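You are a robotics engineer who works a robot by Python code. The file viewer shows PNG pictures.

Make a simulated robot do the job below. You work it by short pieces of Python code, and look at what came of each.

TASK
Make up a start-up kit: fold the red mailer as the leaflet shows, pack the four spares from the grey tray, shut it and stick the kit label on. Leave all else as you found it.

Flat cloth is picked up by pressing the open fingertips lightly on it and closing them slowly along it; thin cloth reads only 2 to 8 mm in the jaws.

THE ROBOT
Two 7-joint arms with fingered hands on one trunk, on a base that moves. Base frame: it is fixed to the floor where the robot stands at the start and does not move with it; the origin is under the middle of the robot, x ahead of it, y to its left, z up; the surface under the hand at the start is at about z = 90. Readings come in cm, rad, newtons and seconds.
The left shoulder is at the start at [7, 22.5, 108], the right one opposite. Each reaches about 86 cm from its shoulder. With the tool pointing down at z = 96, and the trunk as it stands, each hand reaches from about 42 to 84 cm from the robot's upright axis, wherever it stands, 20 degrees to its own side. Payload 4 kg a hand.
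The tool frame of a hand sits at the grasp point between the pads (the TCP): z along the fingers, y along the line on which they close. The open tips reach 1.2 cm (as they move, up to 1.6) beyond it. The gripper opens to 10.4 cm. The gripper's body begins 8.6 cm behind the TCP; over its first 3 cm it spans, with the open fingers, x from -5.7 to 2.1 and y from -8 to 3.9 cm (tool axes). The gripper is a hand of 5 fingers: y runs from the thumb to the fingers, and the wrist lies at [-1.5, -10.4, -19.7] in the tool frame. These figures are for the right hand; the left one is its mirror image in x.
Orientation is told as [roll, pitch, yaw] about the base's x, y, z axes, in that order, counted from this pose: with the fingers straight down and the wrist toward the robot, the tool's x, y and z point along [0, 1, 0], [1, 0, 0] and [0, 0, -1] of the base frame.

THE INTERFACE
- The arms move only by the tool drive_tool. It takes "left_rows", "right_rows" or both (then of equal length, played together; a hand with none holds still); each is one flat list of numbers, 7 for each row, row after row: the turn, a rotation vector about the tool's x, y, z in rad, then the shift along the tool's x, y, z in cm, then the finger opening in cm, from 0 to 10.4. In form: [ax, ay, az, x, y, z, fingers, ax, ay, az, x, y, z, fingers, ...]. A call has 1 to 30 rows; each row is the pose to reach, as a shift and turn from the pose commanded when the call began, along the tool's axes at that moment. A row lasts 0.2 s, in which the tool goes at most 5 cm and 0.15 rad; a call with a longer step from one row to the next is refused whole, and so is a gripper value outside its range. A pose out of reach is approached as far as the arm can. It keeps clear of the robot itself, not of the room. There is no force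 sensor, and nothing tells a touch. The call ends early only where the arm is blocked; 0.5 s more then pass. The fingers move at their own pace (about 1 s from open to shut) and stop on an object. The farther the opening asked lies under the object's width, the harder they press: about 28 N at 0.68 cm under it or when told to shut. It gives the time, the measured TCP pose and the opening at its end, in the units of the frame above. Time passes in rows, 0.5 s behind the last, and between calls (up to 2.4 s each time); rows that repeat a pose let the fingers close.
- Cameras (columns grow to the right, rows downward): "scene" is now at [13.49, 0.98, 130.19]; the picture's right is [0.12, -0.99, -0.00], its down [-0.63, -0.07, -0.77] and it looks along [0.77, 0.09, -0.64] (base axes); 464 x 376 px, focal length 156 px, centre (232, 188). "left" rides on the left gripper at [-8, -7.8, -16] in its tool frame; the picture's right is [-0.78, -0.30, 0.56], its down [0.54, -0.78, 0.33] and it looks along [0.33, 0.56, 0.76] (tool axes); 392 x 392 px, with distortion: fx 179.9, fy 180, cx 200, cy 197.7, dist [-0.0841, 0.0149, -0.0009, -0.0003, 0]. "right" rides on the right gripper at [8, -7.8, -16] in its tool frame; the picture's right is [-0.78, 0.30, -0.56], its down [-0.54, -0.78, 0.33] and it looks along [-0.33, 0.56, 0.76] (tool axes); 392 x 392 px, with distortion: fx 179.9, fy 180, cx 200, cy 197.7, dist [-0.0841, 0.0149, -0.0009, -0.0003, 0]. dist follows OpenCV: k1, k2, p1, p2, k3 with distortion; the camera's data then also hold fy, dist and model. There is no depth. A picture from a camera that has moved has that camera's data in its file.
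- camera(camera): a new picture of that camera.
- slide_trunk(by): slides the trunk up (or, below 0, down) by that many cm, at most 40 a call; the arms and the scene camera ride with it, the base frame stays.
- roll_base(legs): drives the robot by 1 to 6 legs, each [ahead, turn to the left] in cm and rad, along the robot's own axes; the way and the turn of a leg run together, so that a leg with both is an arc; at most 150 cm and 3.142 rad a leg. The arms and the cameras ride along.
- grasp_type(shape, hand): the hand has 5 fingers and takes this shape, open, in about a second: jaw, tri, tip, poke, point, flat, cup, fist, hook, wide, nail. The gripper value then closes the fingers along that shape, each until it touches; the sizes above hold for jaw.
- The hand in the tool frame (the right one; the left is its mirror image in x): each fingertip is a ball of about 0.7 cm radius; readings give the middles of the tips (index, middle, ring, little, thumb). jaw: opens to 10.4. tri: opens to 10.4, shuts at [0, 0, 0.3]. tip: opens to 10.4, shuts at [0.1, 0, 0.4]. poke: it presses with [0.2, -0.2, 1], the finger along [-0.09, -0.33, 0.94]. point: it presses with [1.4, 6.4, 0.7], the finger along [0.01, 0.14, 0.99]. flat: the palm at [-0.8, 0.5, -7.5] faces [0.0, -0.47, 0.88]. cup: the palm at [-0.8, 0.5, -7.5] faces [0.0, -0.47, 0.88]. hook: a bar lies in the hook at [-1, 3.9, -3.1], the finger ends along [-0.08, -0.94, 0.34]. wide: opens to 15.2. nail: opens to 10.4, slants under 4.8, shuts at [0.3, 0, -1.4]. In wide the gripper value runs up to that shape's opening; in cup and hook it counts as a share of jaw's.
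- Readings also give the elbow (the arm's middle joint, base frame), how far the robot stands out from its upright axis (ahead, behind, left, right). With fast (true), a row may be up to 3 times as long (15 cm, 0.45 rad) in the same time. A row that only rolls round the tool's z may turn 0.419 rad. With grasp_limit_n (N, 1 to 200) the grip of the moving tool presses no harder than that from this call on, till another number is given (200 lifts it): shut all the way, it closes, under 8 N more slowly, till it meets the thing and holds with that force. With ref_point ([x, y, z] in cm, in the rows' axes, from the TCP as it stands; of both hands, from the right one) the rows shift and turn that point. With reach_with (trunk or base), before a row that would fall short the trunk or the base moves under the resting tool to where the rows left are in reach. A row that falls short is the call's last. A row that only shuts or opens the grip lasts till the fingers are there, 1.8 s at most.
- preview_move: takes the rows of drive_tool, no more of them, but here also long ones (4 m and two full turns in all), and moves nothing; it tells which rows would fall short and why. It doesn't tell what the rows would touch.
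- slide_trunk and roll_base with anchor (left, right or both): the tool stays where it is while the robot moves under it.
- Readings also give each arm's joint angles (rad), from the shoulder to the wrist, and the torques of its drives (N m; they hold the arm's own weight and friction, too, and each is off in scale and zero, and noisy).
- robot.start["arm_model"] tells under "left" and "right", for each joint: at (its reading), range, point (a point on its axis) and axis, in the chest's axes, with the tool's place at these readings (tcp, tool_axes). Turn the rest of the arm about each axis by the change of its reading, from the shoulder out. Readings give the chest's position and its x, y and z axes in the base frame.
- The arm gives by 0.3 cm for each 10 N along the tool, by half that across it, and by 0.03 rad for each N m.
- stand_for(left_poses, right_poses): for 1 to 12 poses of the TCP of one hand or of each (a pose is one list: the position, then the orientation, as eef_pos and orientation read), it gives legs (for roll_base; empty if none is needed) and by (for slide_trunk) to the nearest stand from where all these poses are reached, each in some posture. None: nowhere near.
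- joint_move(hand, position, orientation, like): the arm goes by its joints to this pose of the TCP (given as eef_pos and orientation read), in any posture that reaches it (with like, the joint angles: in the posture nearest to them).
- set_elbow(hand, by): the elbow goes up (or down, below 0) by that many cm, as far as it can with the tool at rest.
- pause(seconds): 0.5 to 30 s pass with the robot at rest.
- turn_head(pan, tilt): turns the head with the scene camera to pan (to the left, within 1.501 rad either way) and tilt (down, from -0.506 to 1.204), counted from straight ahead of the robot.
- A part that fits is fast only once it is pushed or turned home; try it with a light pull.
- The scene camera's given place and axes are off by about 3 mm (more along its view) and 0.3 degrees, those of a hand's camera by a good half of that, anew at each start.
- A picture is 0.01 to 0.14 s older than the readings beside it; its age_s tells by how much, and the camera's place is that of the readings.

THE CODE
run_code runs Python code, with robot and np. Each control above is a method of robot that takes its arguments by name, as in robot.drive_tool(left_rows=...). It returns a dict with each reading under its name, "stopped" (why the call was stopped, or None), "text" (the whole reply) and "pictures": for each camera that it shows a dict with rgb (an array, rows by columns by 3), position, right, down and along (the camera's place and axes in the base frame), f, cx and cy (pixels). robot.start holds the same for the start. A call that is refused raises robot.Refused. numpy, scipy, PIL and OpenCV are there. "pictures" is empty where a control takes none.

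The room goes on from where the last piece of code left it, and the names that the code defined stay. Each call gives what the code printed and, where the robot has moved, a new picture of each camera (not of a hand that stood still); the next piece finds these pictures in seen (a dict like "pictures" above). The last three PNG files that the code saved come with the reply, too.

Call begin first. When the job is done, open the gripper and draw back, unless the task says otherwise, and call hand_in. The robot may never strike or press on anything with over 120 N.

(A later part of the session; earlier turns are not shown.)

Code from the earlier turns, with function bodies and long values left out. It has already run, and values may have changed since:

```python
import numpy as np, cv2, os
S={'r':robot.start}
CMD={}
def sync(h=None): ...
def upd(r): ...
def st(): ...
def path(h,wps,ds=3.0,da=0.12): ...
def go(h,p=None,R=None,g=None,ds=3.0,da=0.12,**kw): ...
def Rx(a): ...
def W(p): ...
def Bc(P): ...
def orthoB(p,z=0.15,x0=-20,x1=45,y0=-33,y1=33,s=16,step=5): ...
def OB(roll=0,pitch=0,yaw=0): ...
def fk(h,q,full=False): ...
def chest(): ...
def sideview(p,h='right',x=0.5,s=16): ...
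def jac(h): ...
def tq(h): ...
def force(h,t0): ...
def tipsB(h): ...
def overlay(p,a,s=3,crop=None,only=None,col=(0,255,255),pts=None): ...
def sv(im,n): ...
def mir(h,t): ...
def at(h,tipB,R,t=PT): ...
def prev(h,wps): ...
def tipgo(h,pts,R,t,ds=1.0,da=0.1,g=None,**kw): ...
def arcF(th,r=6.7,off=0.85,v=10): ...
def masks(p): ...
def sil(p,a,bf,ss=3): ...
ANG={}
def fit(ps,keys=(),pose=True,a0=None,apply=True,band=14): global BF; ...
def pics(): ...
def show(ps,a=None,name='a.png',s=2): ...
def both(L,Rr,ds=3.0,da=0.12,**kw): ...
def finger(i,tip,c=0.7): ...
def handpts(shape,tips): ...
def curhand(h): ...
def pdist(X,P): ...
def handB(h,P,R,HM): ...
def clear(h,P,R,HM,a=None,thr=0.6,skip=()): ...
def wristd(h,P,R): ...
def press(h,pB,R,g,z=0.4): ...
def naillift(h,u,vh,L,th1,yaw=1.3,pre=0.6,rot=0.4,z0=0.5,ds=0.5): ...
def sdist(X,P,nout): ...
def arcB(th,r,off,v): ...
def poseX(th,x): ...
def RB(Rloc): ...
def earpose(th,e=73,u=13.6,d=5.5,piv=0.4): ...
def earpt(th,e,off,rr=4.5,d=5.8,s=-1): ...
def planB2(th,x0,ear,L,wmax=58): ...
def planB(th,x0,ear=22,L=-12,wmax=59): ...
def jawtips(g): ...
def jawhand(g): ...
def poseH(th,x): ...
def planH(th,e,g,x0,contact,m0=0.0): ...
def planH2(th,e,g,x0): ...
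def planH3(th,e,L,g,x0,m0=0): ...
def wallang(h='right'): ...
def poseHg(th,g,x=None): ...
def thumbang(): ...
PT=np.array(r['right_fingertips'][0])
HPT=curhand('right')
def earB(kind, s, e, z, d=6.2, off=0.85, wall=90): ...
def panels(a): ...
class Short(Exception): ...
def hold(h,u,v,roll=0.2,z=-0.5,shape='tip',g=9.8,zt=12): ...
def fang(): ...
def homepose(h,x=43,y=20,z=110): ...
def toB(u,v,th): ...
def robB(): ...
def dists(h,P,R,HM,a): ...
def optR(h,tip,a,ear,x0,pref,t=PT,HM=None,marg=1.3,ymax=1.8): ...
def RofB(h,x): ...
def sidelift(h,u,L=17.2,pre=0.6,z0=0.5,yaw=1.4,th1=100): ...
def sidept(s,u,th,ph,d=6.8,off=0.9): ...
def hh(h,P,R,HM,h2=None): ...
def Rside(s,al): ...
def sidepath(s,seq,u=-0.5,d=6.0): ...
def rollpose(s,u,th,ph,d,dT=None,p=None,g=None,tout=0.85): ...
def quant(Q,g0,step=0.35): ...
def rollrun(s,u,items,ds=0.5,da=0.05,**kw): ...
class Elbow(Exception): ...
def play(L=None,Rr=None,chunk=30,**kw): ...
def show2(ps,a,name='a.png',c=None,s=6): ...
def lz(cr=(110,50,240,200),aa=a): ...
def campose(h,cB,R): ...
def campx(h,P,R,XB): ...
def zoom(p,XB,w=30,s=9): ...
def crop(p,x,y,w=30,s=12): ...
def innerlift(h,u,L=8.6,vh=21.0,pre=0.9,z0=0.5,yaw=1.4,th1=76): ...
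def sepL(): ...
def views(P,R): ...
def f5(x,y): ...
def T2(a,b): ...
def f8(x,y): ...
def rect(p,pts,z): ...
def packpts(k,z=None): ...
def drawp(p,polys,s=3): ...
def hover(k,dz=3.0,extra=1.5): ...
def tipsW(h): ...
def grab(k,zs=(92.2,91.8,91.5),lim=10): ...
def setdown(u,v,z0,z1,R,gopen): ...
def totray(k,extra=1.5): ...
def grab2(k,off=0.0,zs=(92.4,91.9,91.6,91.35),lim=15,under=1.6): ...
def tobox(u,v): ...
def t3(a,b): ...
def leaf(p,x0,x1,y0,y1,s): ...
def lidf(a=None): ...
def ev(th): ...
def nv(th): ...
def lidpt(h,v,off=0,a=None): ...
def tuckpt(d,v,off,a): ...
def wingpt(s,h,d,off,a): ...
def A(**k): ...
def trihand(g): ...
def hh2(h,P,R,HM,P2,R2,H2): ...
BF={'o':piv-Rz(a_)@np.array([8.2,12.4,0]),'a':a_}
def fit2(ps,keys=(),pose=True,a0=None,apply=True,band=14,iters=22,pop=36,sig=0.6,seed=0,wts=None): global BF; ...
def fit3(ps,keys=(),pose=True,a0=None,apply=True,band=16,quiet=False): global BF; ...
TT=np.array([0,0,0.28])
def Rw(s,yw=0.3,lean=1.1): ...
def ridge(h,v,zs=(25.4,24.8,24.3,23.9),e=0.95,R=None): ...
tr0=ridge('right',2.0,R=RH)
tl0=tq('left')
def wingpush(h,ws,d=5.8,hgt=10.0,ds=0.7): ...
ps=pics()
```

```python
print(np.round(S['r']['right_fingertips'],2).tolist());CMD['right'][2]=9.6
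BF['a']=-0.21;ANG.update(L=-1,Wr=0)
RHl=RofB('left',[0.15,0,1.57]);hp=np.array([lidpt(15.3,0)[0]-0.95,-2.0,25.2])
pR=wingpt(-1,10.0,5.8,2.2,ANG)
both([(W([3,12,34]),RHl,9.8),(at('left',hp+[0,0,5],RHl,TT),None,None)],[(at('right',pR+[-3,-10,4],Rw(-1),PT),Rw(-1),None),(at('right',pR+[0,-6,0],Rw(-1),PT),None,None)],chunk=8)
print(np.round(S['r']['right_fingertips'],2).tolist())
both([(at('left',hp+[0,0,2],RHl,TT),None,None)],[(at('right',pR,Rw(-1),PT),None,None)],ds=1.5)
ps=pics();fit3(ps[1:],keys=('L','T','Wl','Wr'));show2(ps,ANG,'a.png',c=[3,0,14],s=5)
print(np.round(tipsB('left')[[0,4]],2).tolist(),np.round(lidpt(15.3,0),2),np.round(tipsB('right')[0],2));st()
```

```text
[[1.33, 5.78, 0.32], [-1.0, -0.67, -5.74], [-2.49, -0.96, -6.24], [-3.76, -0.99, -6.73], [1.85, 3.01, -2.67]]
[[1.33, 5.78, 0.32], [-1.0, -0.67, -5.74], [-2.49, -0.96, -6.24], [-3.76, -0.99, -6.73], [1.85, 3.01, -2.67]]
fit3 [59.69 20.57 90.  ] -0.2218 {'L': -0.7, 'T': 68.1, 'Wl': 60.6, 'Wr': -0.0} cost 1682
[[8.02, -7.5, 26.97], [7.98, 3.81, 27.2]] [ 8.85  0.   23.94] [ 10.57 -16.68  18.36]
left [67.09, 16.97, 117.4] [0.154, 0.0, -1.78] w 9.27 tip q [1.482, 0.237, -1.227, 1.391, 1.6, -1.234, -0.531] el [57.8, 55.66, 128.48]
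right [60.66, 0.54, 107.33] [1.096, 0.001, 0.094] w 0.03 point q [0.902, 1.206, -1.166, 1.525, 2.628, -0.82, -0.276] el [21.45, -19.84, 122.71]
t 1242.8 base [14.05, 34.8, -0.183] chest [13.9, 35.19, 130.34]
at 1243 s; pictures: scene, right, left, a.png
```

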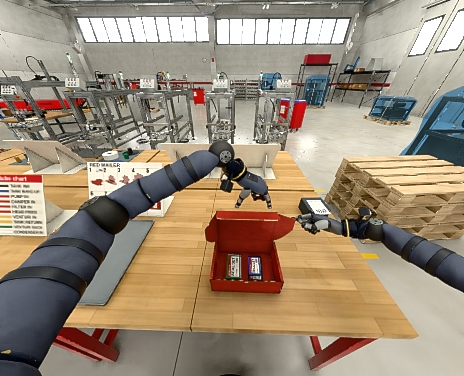

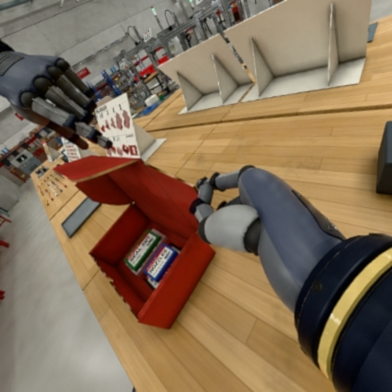

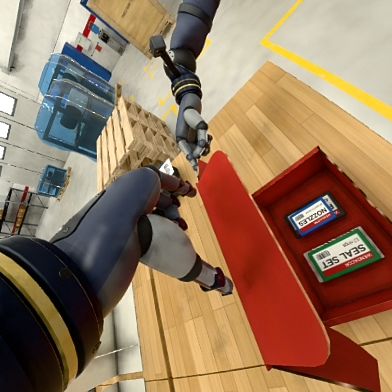

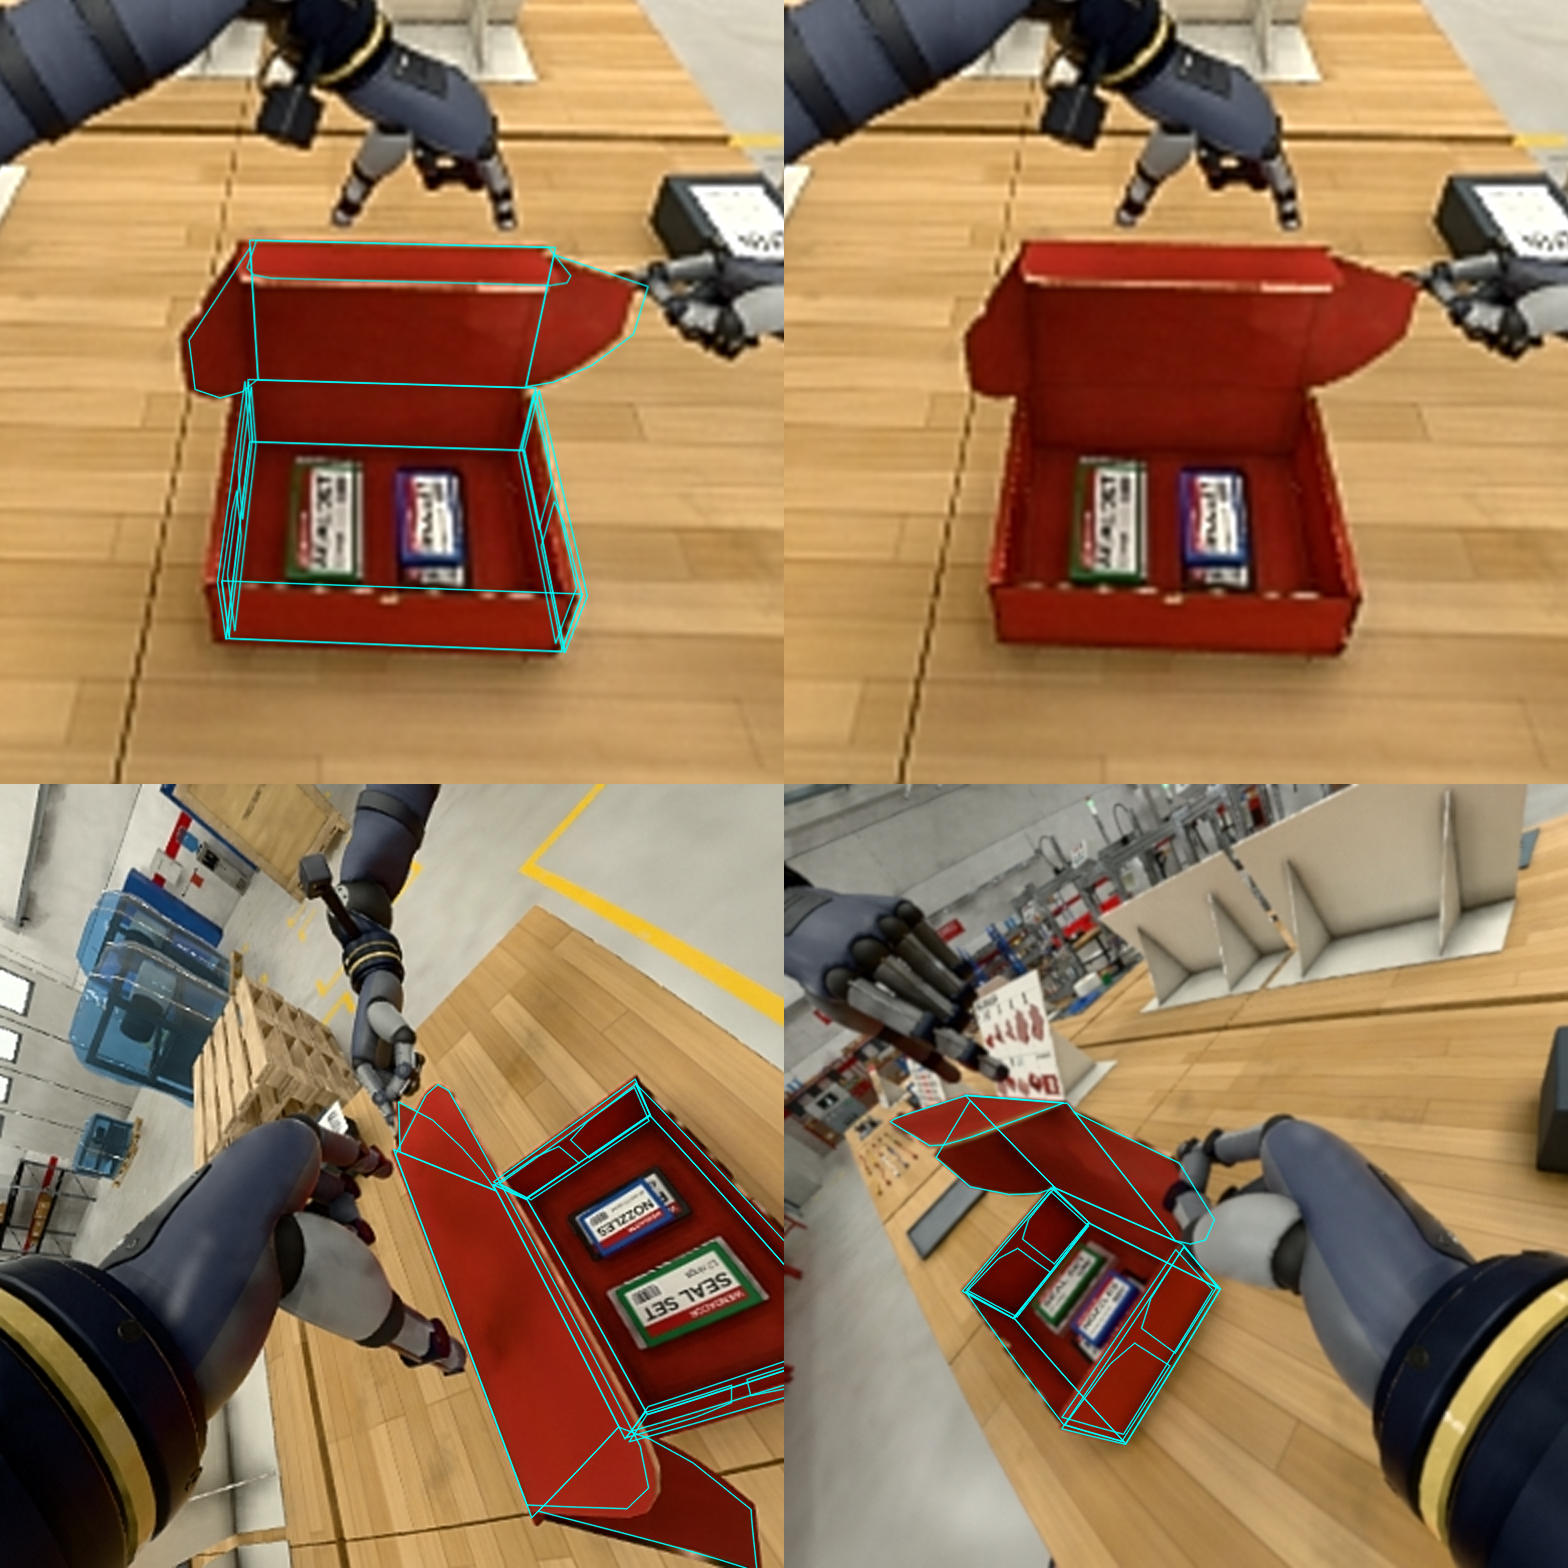

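```python
tipgo('right',[pR+[0,-9,2]],Rw(-1),PT,ds=2)
print(np.round(S['r']['left_fingertips'],2).tolist())
upd(robot.grasp_type(shape='jaw',hand='right'));print(S['r']['right_width'],np.round(S['r']['right_fingertips'],2).tolist())
upd(robot.grasp_type(shape='point',hand='right'));print(S['r']['right_width'],np.round(S['r']['right_fingertips'],2).tolist())
CMD['right'][2]=9.6
tipgo('right',[pR],Rw(-1),PT,ds=2);print(S['r']['right_width'],np.round(S['r']['right_fingertips'],2).tolist(),np.round(tipsB('right')[[0,4]],2).tolist())
RHl=RofB('left',[0.15,0,1.57])
tl0=ridge('left',-2.0,zs=(25.4,24.8,24.3,23.9,23.7),e=0.85,R=RHl)
ps=pics();ANG.update(T=85);fit3(ps[1:],keys=('L','T','Wr'));show2(ps,ANG,'a.png',c=[3,0,14],s=5)
```

```text
[[-0.12, 5.62, 0.42], [0.87, -0.49, -4.71], [2.55, -0.72, -5.45], [3.69, -0.73, -6.16], [0.01, -5.69, 0.2]]
9.36 [[0.71, 5.83, 0.33], [-1.15, 5.09, 0.43], [-2.8, 5.21, 0.23], [-4.39, 4.77, -1.52], [0.1, -5.59, 0.27]]
0.01 [[1.42, 6.94, -0.21], [-0.97, -0.74, -5.1], [-2.51, -1.11, -5.65], [-3.83, -1.01, -6.19], [1.61, 3.77, -2.51]]
0.01 [[1.4, 6.26, -0.02], [-0.98, -0.69, -5.71], [-2.6, -1.05, -6.18], [-3.71, -0.96, -6.72], [1.79, 2.98, -2.76]] [[10.92, -16.93, 18.48], [8.47, -20.07, 20.08]]
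25.4 [[7.91, -7.73, 25.15], [7.97, 3.58, 25.38]] [ 0.  -1.9 -0.7]
24.8 [[7.82, -7.71, 25.02], [7.83, 3.58, 25.13]] [ 0.7 -0.1  4.6]
24.3 [[7.85, -7.53, 24.82], [7.88, 3.81, 24.87]] [-0.1 -1.8  7.5]
left err [-0.26 -0.32  0.8 ] 0.014
23.9 [[7.9, -7.73, 24.63], [7.83, 3.53, 24.71]] [-0.5 -1.5 11.5]
left err [-0.21 -0.12  0.79] 0.014
23.7 [[7.9, -7.21, 24.37], [7.7, 3.29, 24.51]] [-0.7 -0.6 12.4]
fit3 [59.75 20.68 90.  ] -0.2143 {'L': -0.6, 'T': 98.5, 'Wr': -0.4} cost 1547
at 1254 s; pictures: scene, right, left, a.png
```

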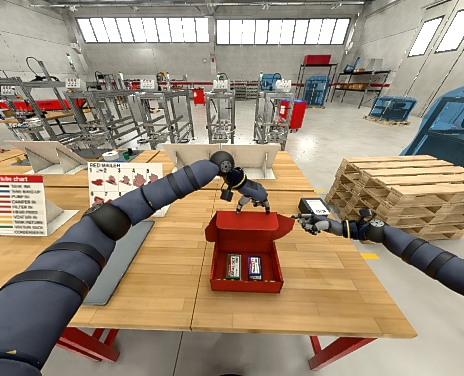

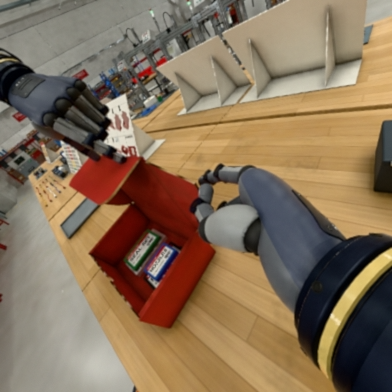

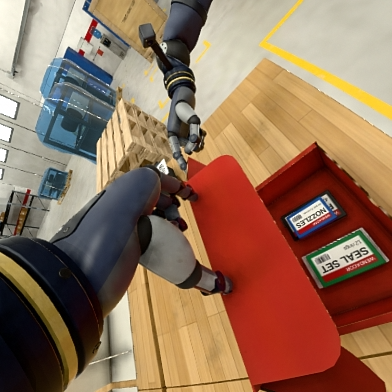

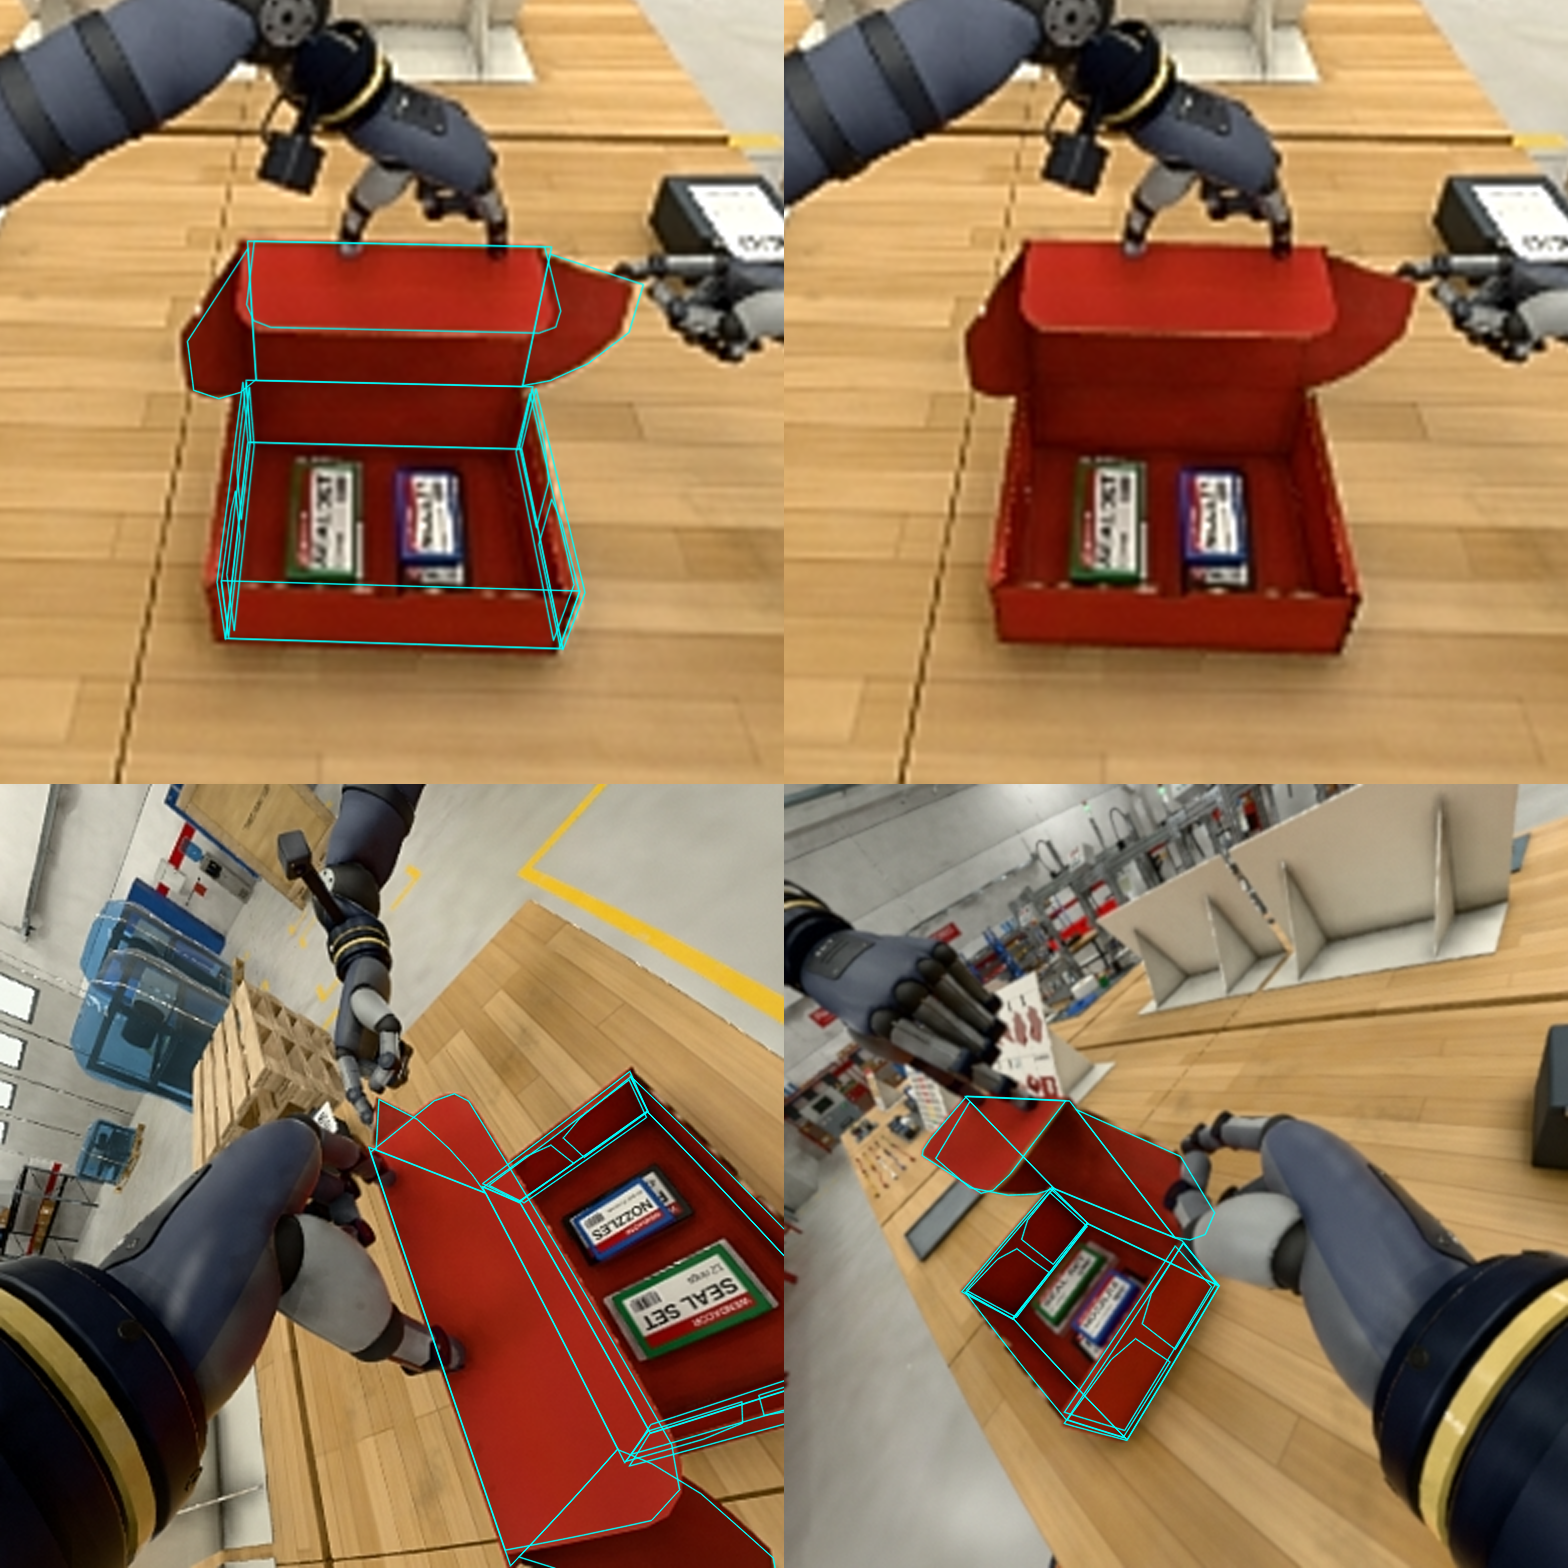

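```python
wingpush('right',[0,15,35,55])
print(np.round(tipsB('right')[0],2),np.round(force('left',tl0),1),np.round(tipsB('left')[[0,4]],2).tolist())
ps=pics();ANG.update(Wr=50);fit3(ps[1:],keys=('L','T','Wr'))
assert abs(BF['a']+0.214)<0.04
wingpush('right',[70,85,100])
print(np.round(tipsB('right')[0],2),np.round(force('left',tl0),1))
ps=pics();ANG.update(Wr=97);fit3(ps[1:],keys=('L','T'));show2(ps,ANG,'a.png',c=[3,0,14],s=5)
```

```text
[  4.16 -15.51  18.81] [-0.6 -1.8 11.3] [[7.68, -7.38, 24.35], [7.71, 3.14, 24.48]]
fit3 [59.85 20.88 90.  ] -0.222 {'L': -0.5, 'T': 101.8, 'Wr': 47.8} cost 1491
[  2.5  -11.02  18.95] [-0.4 -1.5 11.6]
fit3 [59.98 20.86 90.  ] -0.2144 {'L': -0.4, 'T': 99.1} cost 1537
at 1264 s; pictures: scene, right, a.png
```

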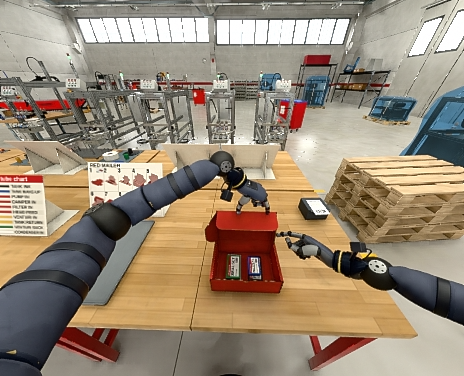

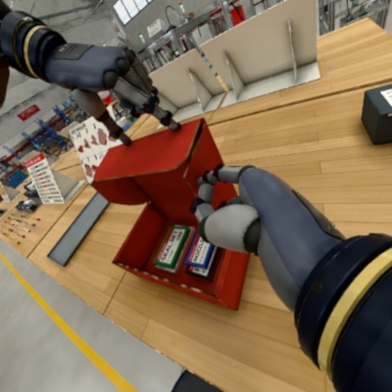

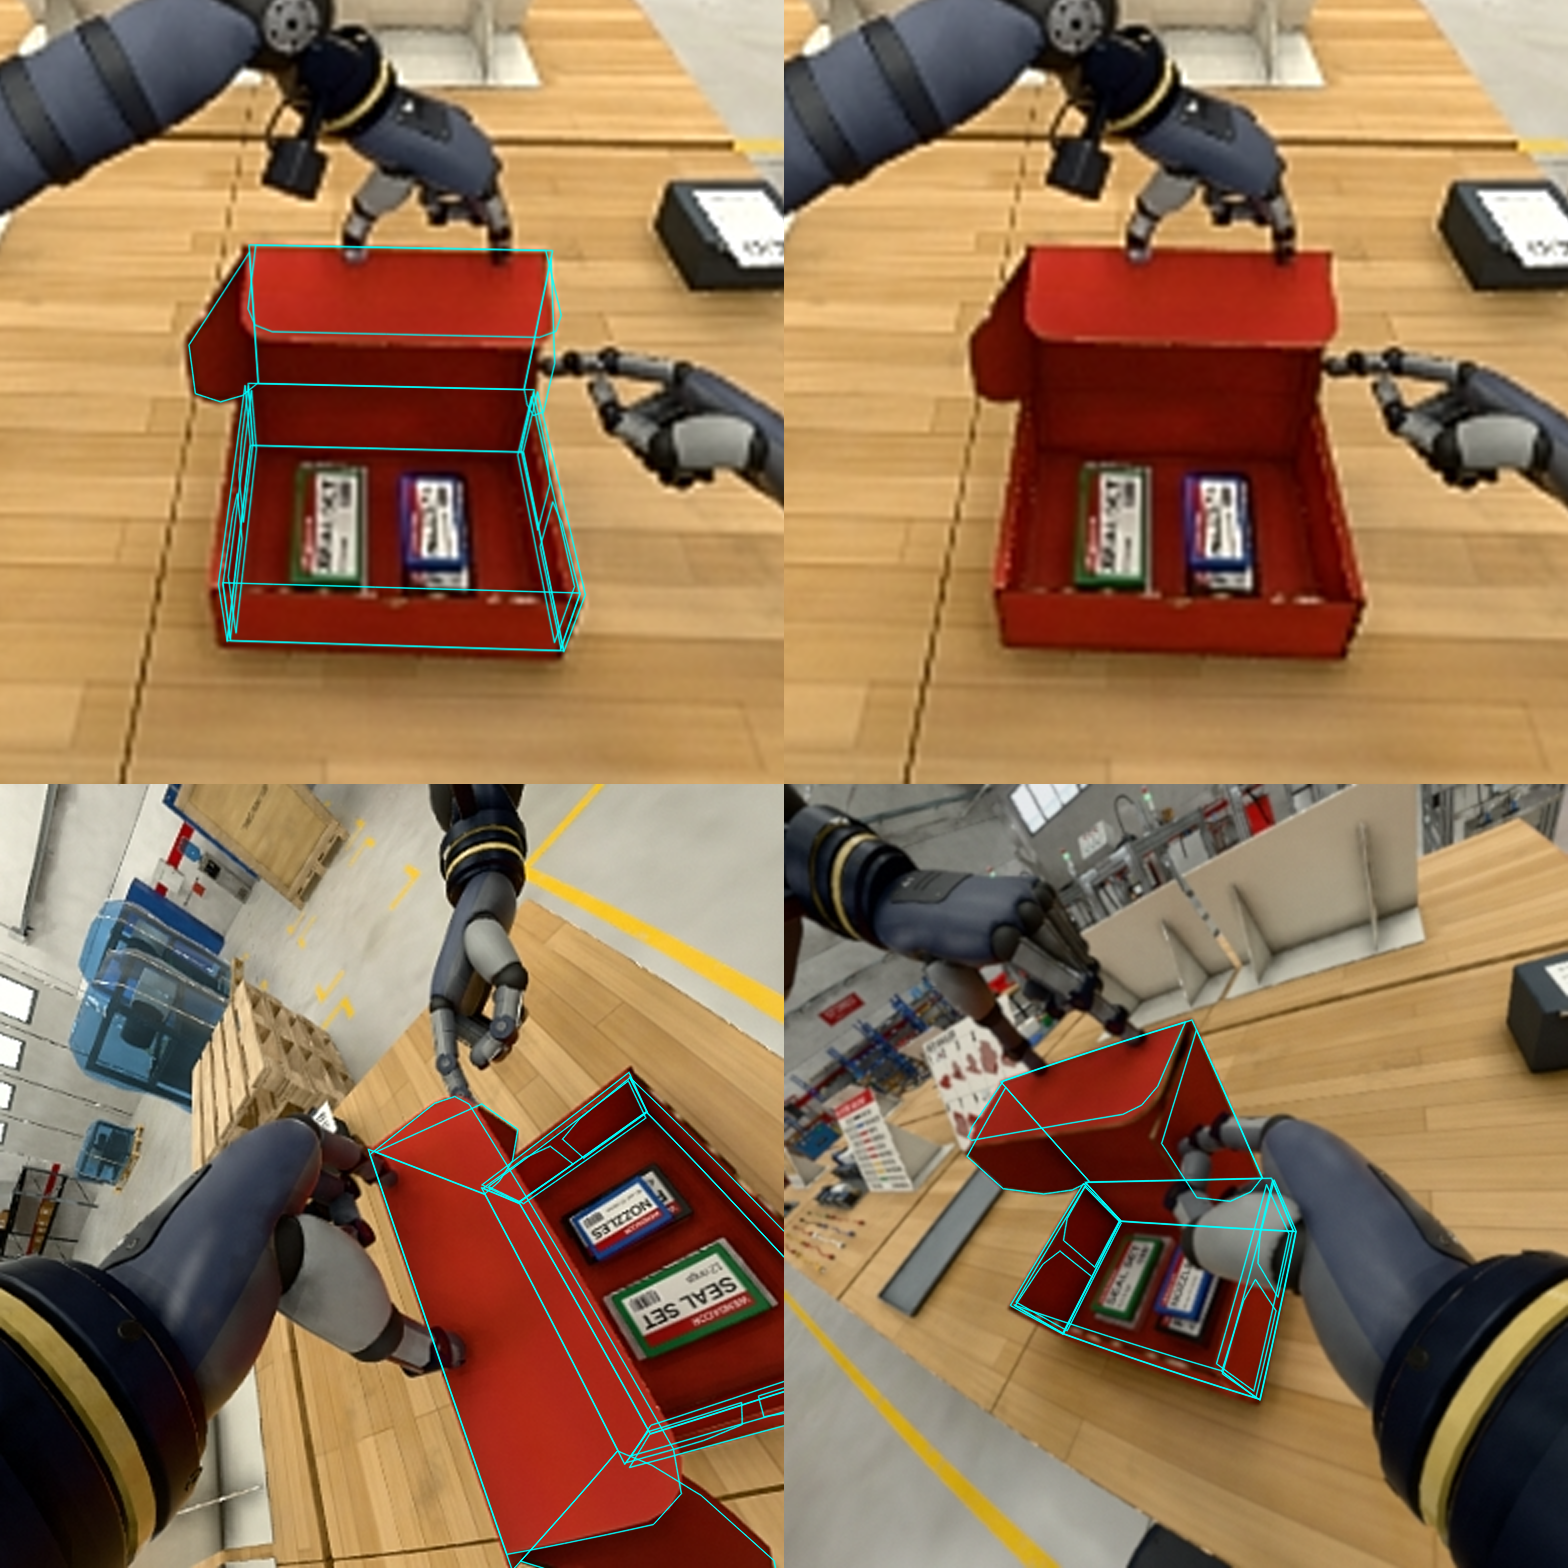

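```python
wingpush('right',[85,70,55,45],ds=1.2)
go('left',CMD['left'][0]+[0,0,3],ds=0.8)
both([(CMD['left'][0]+[0,0,6],None,None),(W([-2,24,32]),RofB('left',[0.15,-0.2,1.3]),None)],[(at('right',[3,-20,19],Rw(-1,0.2),PT),Rw(-1,0.2),None)],chunk=8)
upd(robot.grasp_type(shape='point',hand='left'));CMD['left'][2]=9.6
tipgo('left',[[3,24,22],[3,20,19]],Rw(1,0.2),PT,ds=3,chunk=8)
print(np.round(S['r']['left_fingertips'],2).tolist())
ps=pics();ANG.update(Wl=58,Wr=62,T=70);fit3(ps[1:],keys=('L','T','Wl','Wr'));show2(ps,ANG,'a.png',c=[3,0,14],s=5);st()
```

```text
[[-1.34, 6.19, -0.07], [0.89, -0.71, -5.8], [2.47, -1.06, -6.3], [3.66, -0.83, -6.63], [-1.81, 3.09, -2.76]]
fit3 [59.76 20.99 90.  ] -0.2086 {'L': -1.7, 'T': 80.7, 'Wl': 56.2, 'Wr': 61.6} cost 669
left [61.85, 43.05, 107.82] [-1.104, 0.0, -0.417] w 9.61 point q [0.747, 1.304, -1.117, 1.979, 2.442, -0.435, -0.052] el [38.26, 85.36, 123.42]
right [52.16, 0.34, 107.61] [1.097, -0.001, -0.016] w 0.0 point q [0.497, 1.511, -0.939, 1.868, 2.871, -0.613, -0.476] el [13.26, -21.2, 127.76]
t 1281.9 base [14.06, 34.8, -0.183] chest [13.93, 35.09, 130.32]
at 1282 s; pictures: scene, right, left, a.png
```

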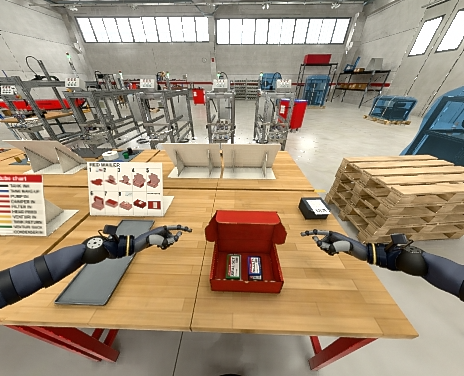

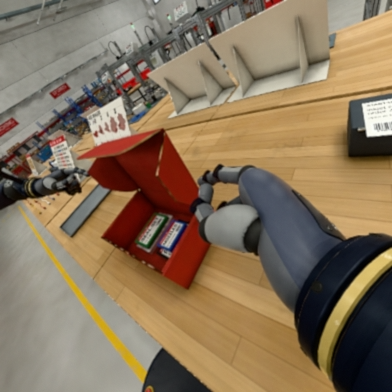

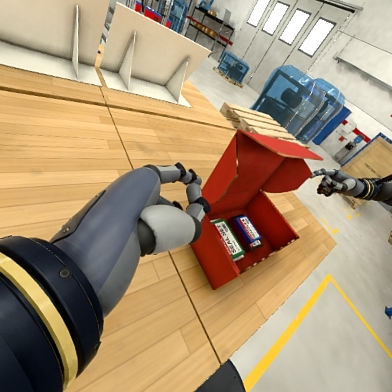

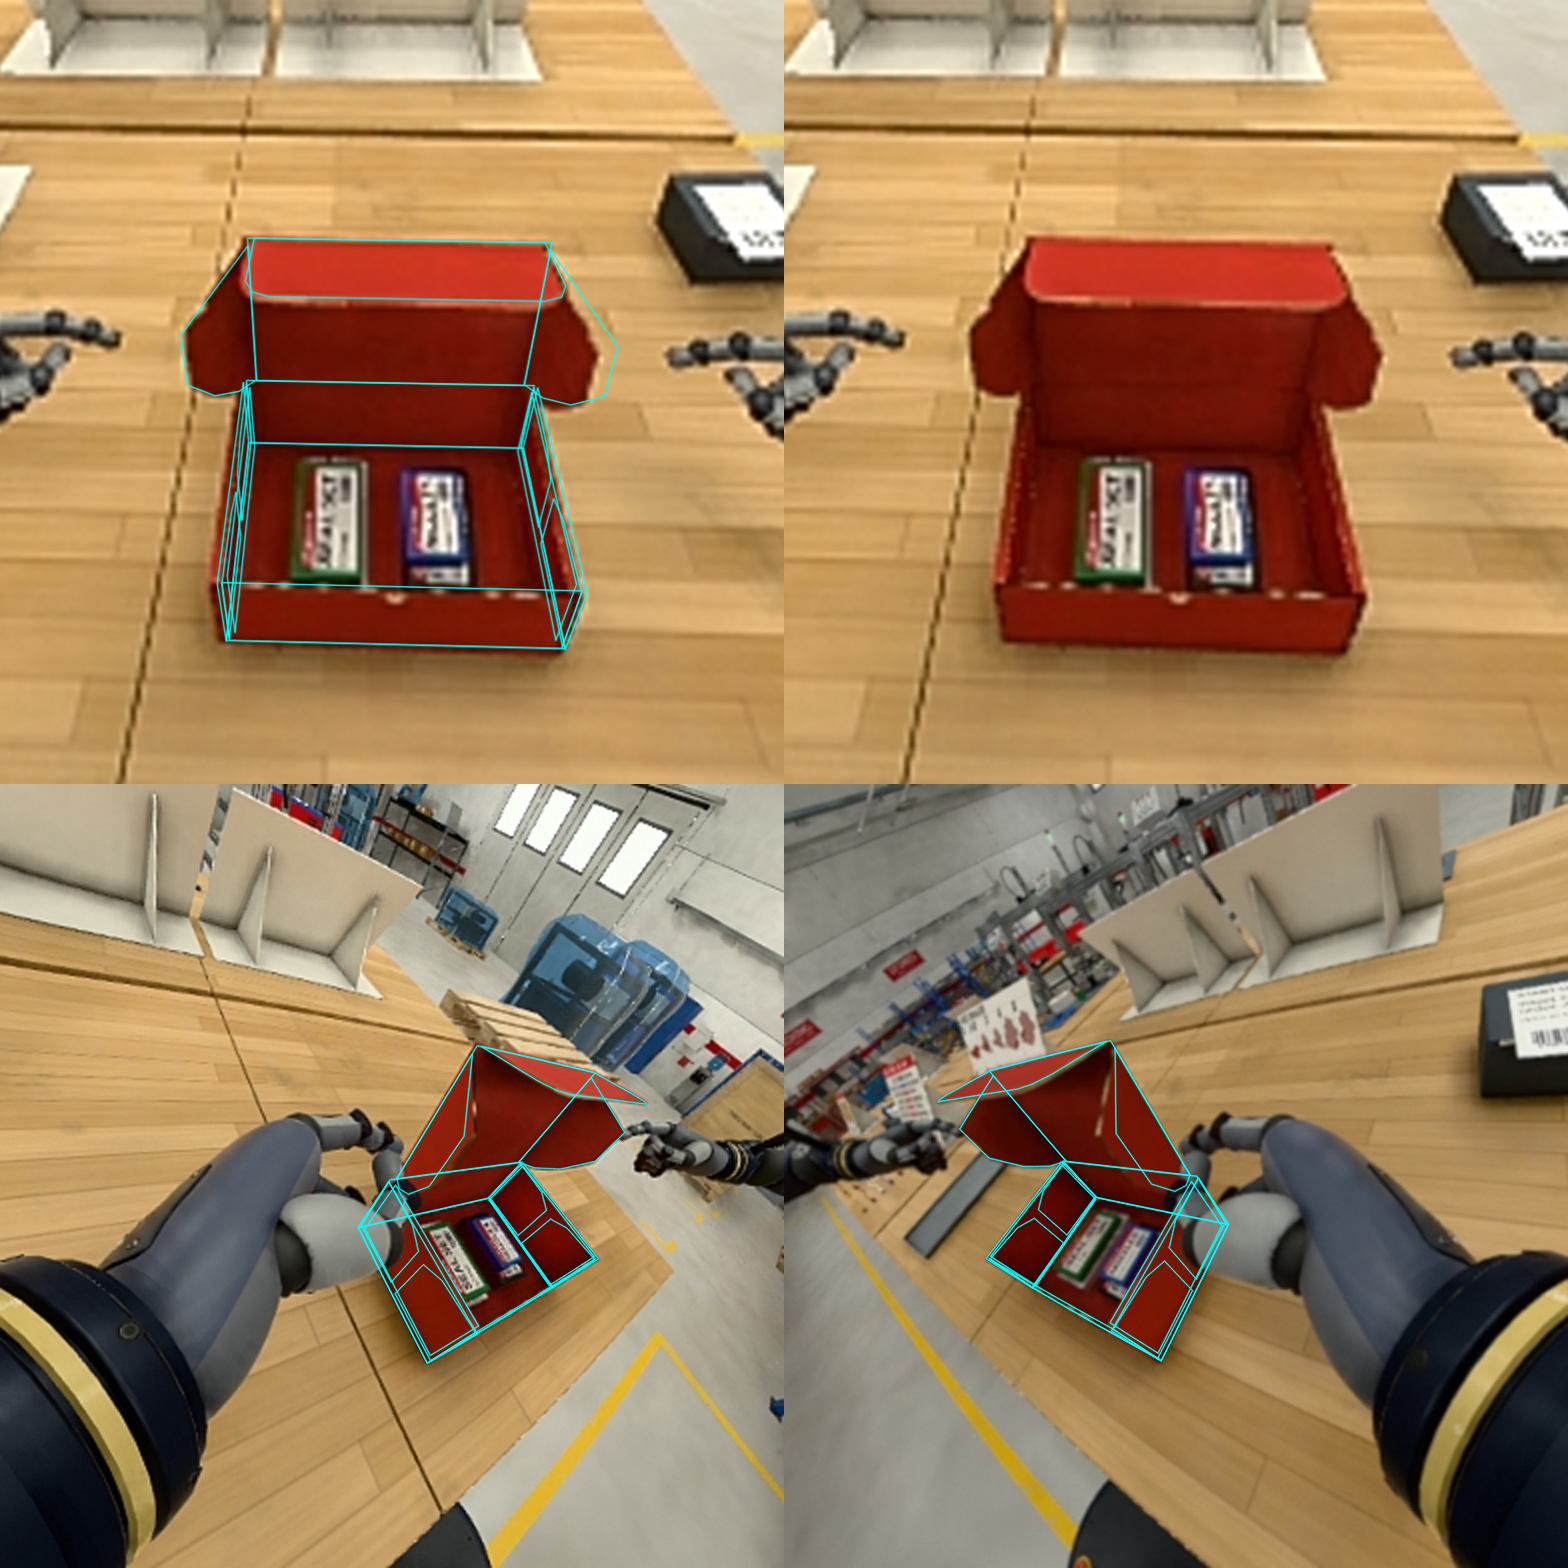

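```python
ANG.update(Wr=69,L=-1)
def gpt(s,w,L,hgt=11.0,d=4.5): return wingpt(s,hgt,d,0.95,A(Wl=w,Wr=w,L=L))
for L in (0,25,45,57):
    a=A(Wl=92,Wr=92,L=L);R=Rw(1,0.2,1.0);P=at('left',gpt(1,94,L),R,PT)
    print(L,np.round(gpt(1,94,L),1),wristd('left',P,R),clear('left',P,R,HPT,a,thr=1.5))
def guide(seq,ds=0.6,**kw):
    Lw=[(at('left',gpt(1,*q),Rw(1,0.2,1.0),PT),Rw(1,0.2,1.0),None) for q in seq];Rr=[(at('right',gpt(-1,*q),Rw(-1,0.2,1.0),PT),Rw(-1,0.2,1.0),None) for q in seq]
    A_l=path('left',Lw,ds,0.1);A_r=path('right',Rr,ds,0.1)
    if len(A_l)!=len(A_r): print('lens',len(A_l),len(A_r))
    play(A_l,A_r,**kw);print(np.round(tipsB('left')[0],2),np.round(tipsB('right')[0],2))
guide([(40,-1)],ds=1.5)
guide([(60,-1),(72,-1),(85,-1),(97,-1)])
ps=pics();ANG.update(Wl=95,Wr=98);fit3(ps,keys=('L','T','Wl','Wr'));show2(ps,ANG,'a.png',c=[3,0,14],s=6)
```

```text
0 [ 4.  11.8 19.8] 35.3 Wl/idxD:0 Wl/idxM:1.3
25 [-0.3 11.8 16.9] 32.6 Wl/idxD:0 Wl/idxM:1.3
45 [-2.6 11.8 13.5] 32.5 Wl/idxD:0 Wl/idxM:1.3
57 [-3.4 11.8 11.1] 33.3 Wl/idxD:0 Wl/idxM:1.3
[ 6.42 15.47 19.99] [  6.44 -15.24  19.73]
[ 4.38 11.85 19.89] [  4.35 -11.71  19.74]
fit3 [59.71 21.15 90.  ] -0.2114 {'L': -1.5, 'T': 81.6, 'Wl': 94.9, 'Wr': 107.7} cost 2338
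at 1286 s; pictures: scene, right, left, a.png
```

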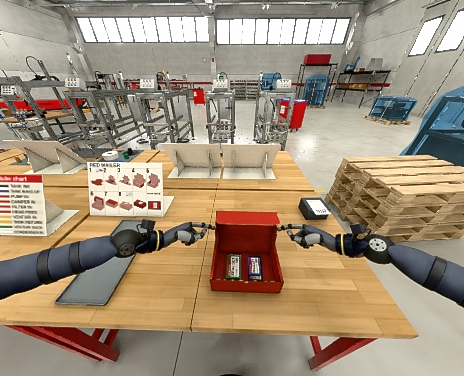

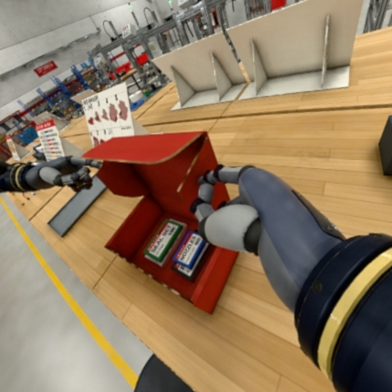

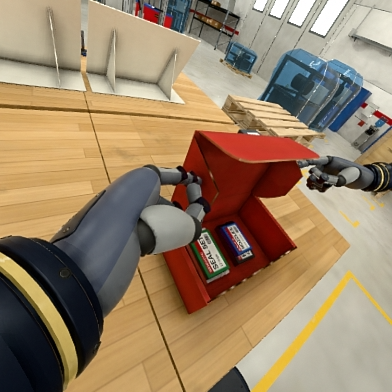

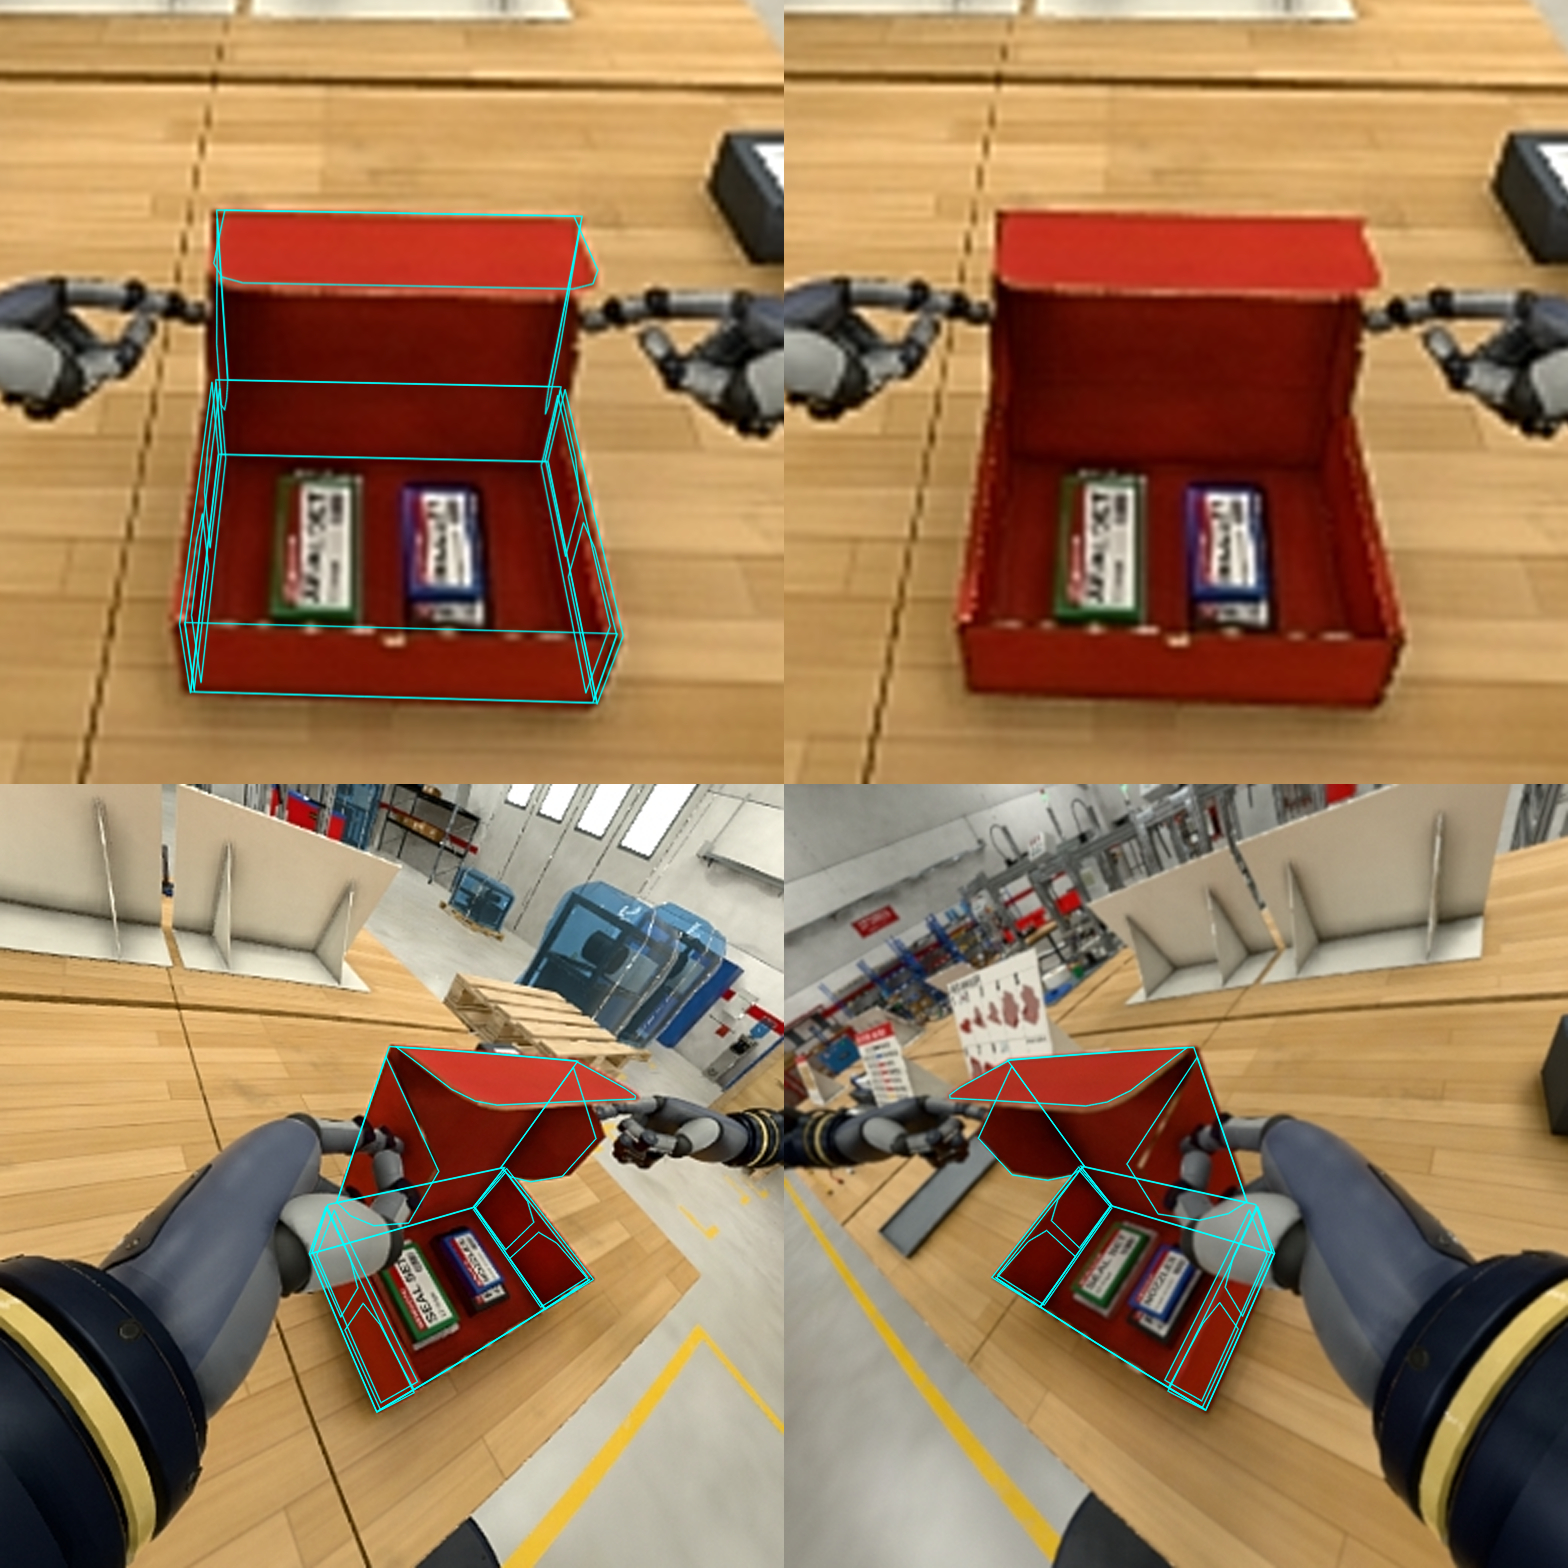

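```python
guide([(99,-1,10.8,4.4),(99,7,10.7,4.4),(99,15,10.6,4.4),(99,25,10.5,4.4),(99,35,10.4,4.4)],ds=0.6)
ps=pics();ANG.update(Wl=96,Wr=99,L=34);fit3(ps[1:],keys=('L','T'));show2(ps,ANG,'a.png',c=[1,0,12],s=6)
```

```text
[-1.27 11.5  14.93] [ -1.17 -11.58  14.82]
fit3 [59.65 20.94 90.  ] -0.2084 {'L': 0.3, 'T': 81.6} cost 1007
at 1290 s; pictures: scene, right, left, a.png
```

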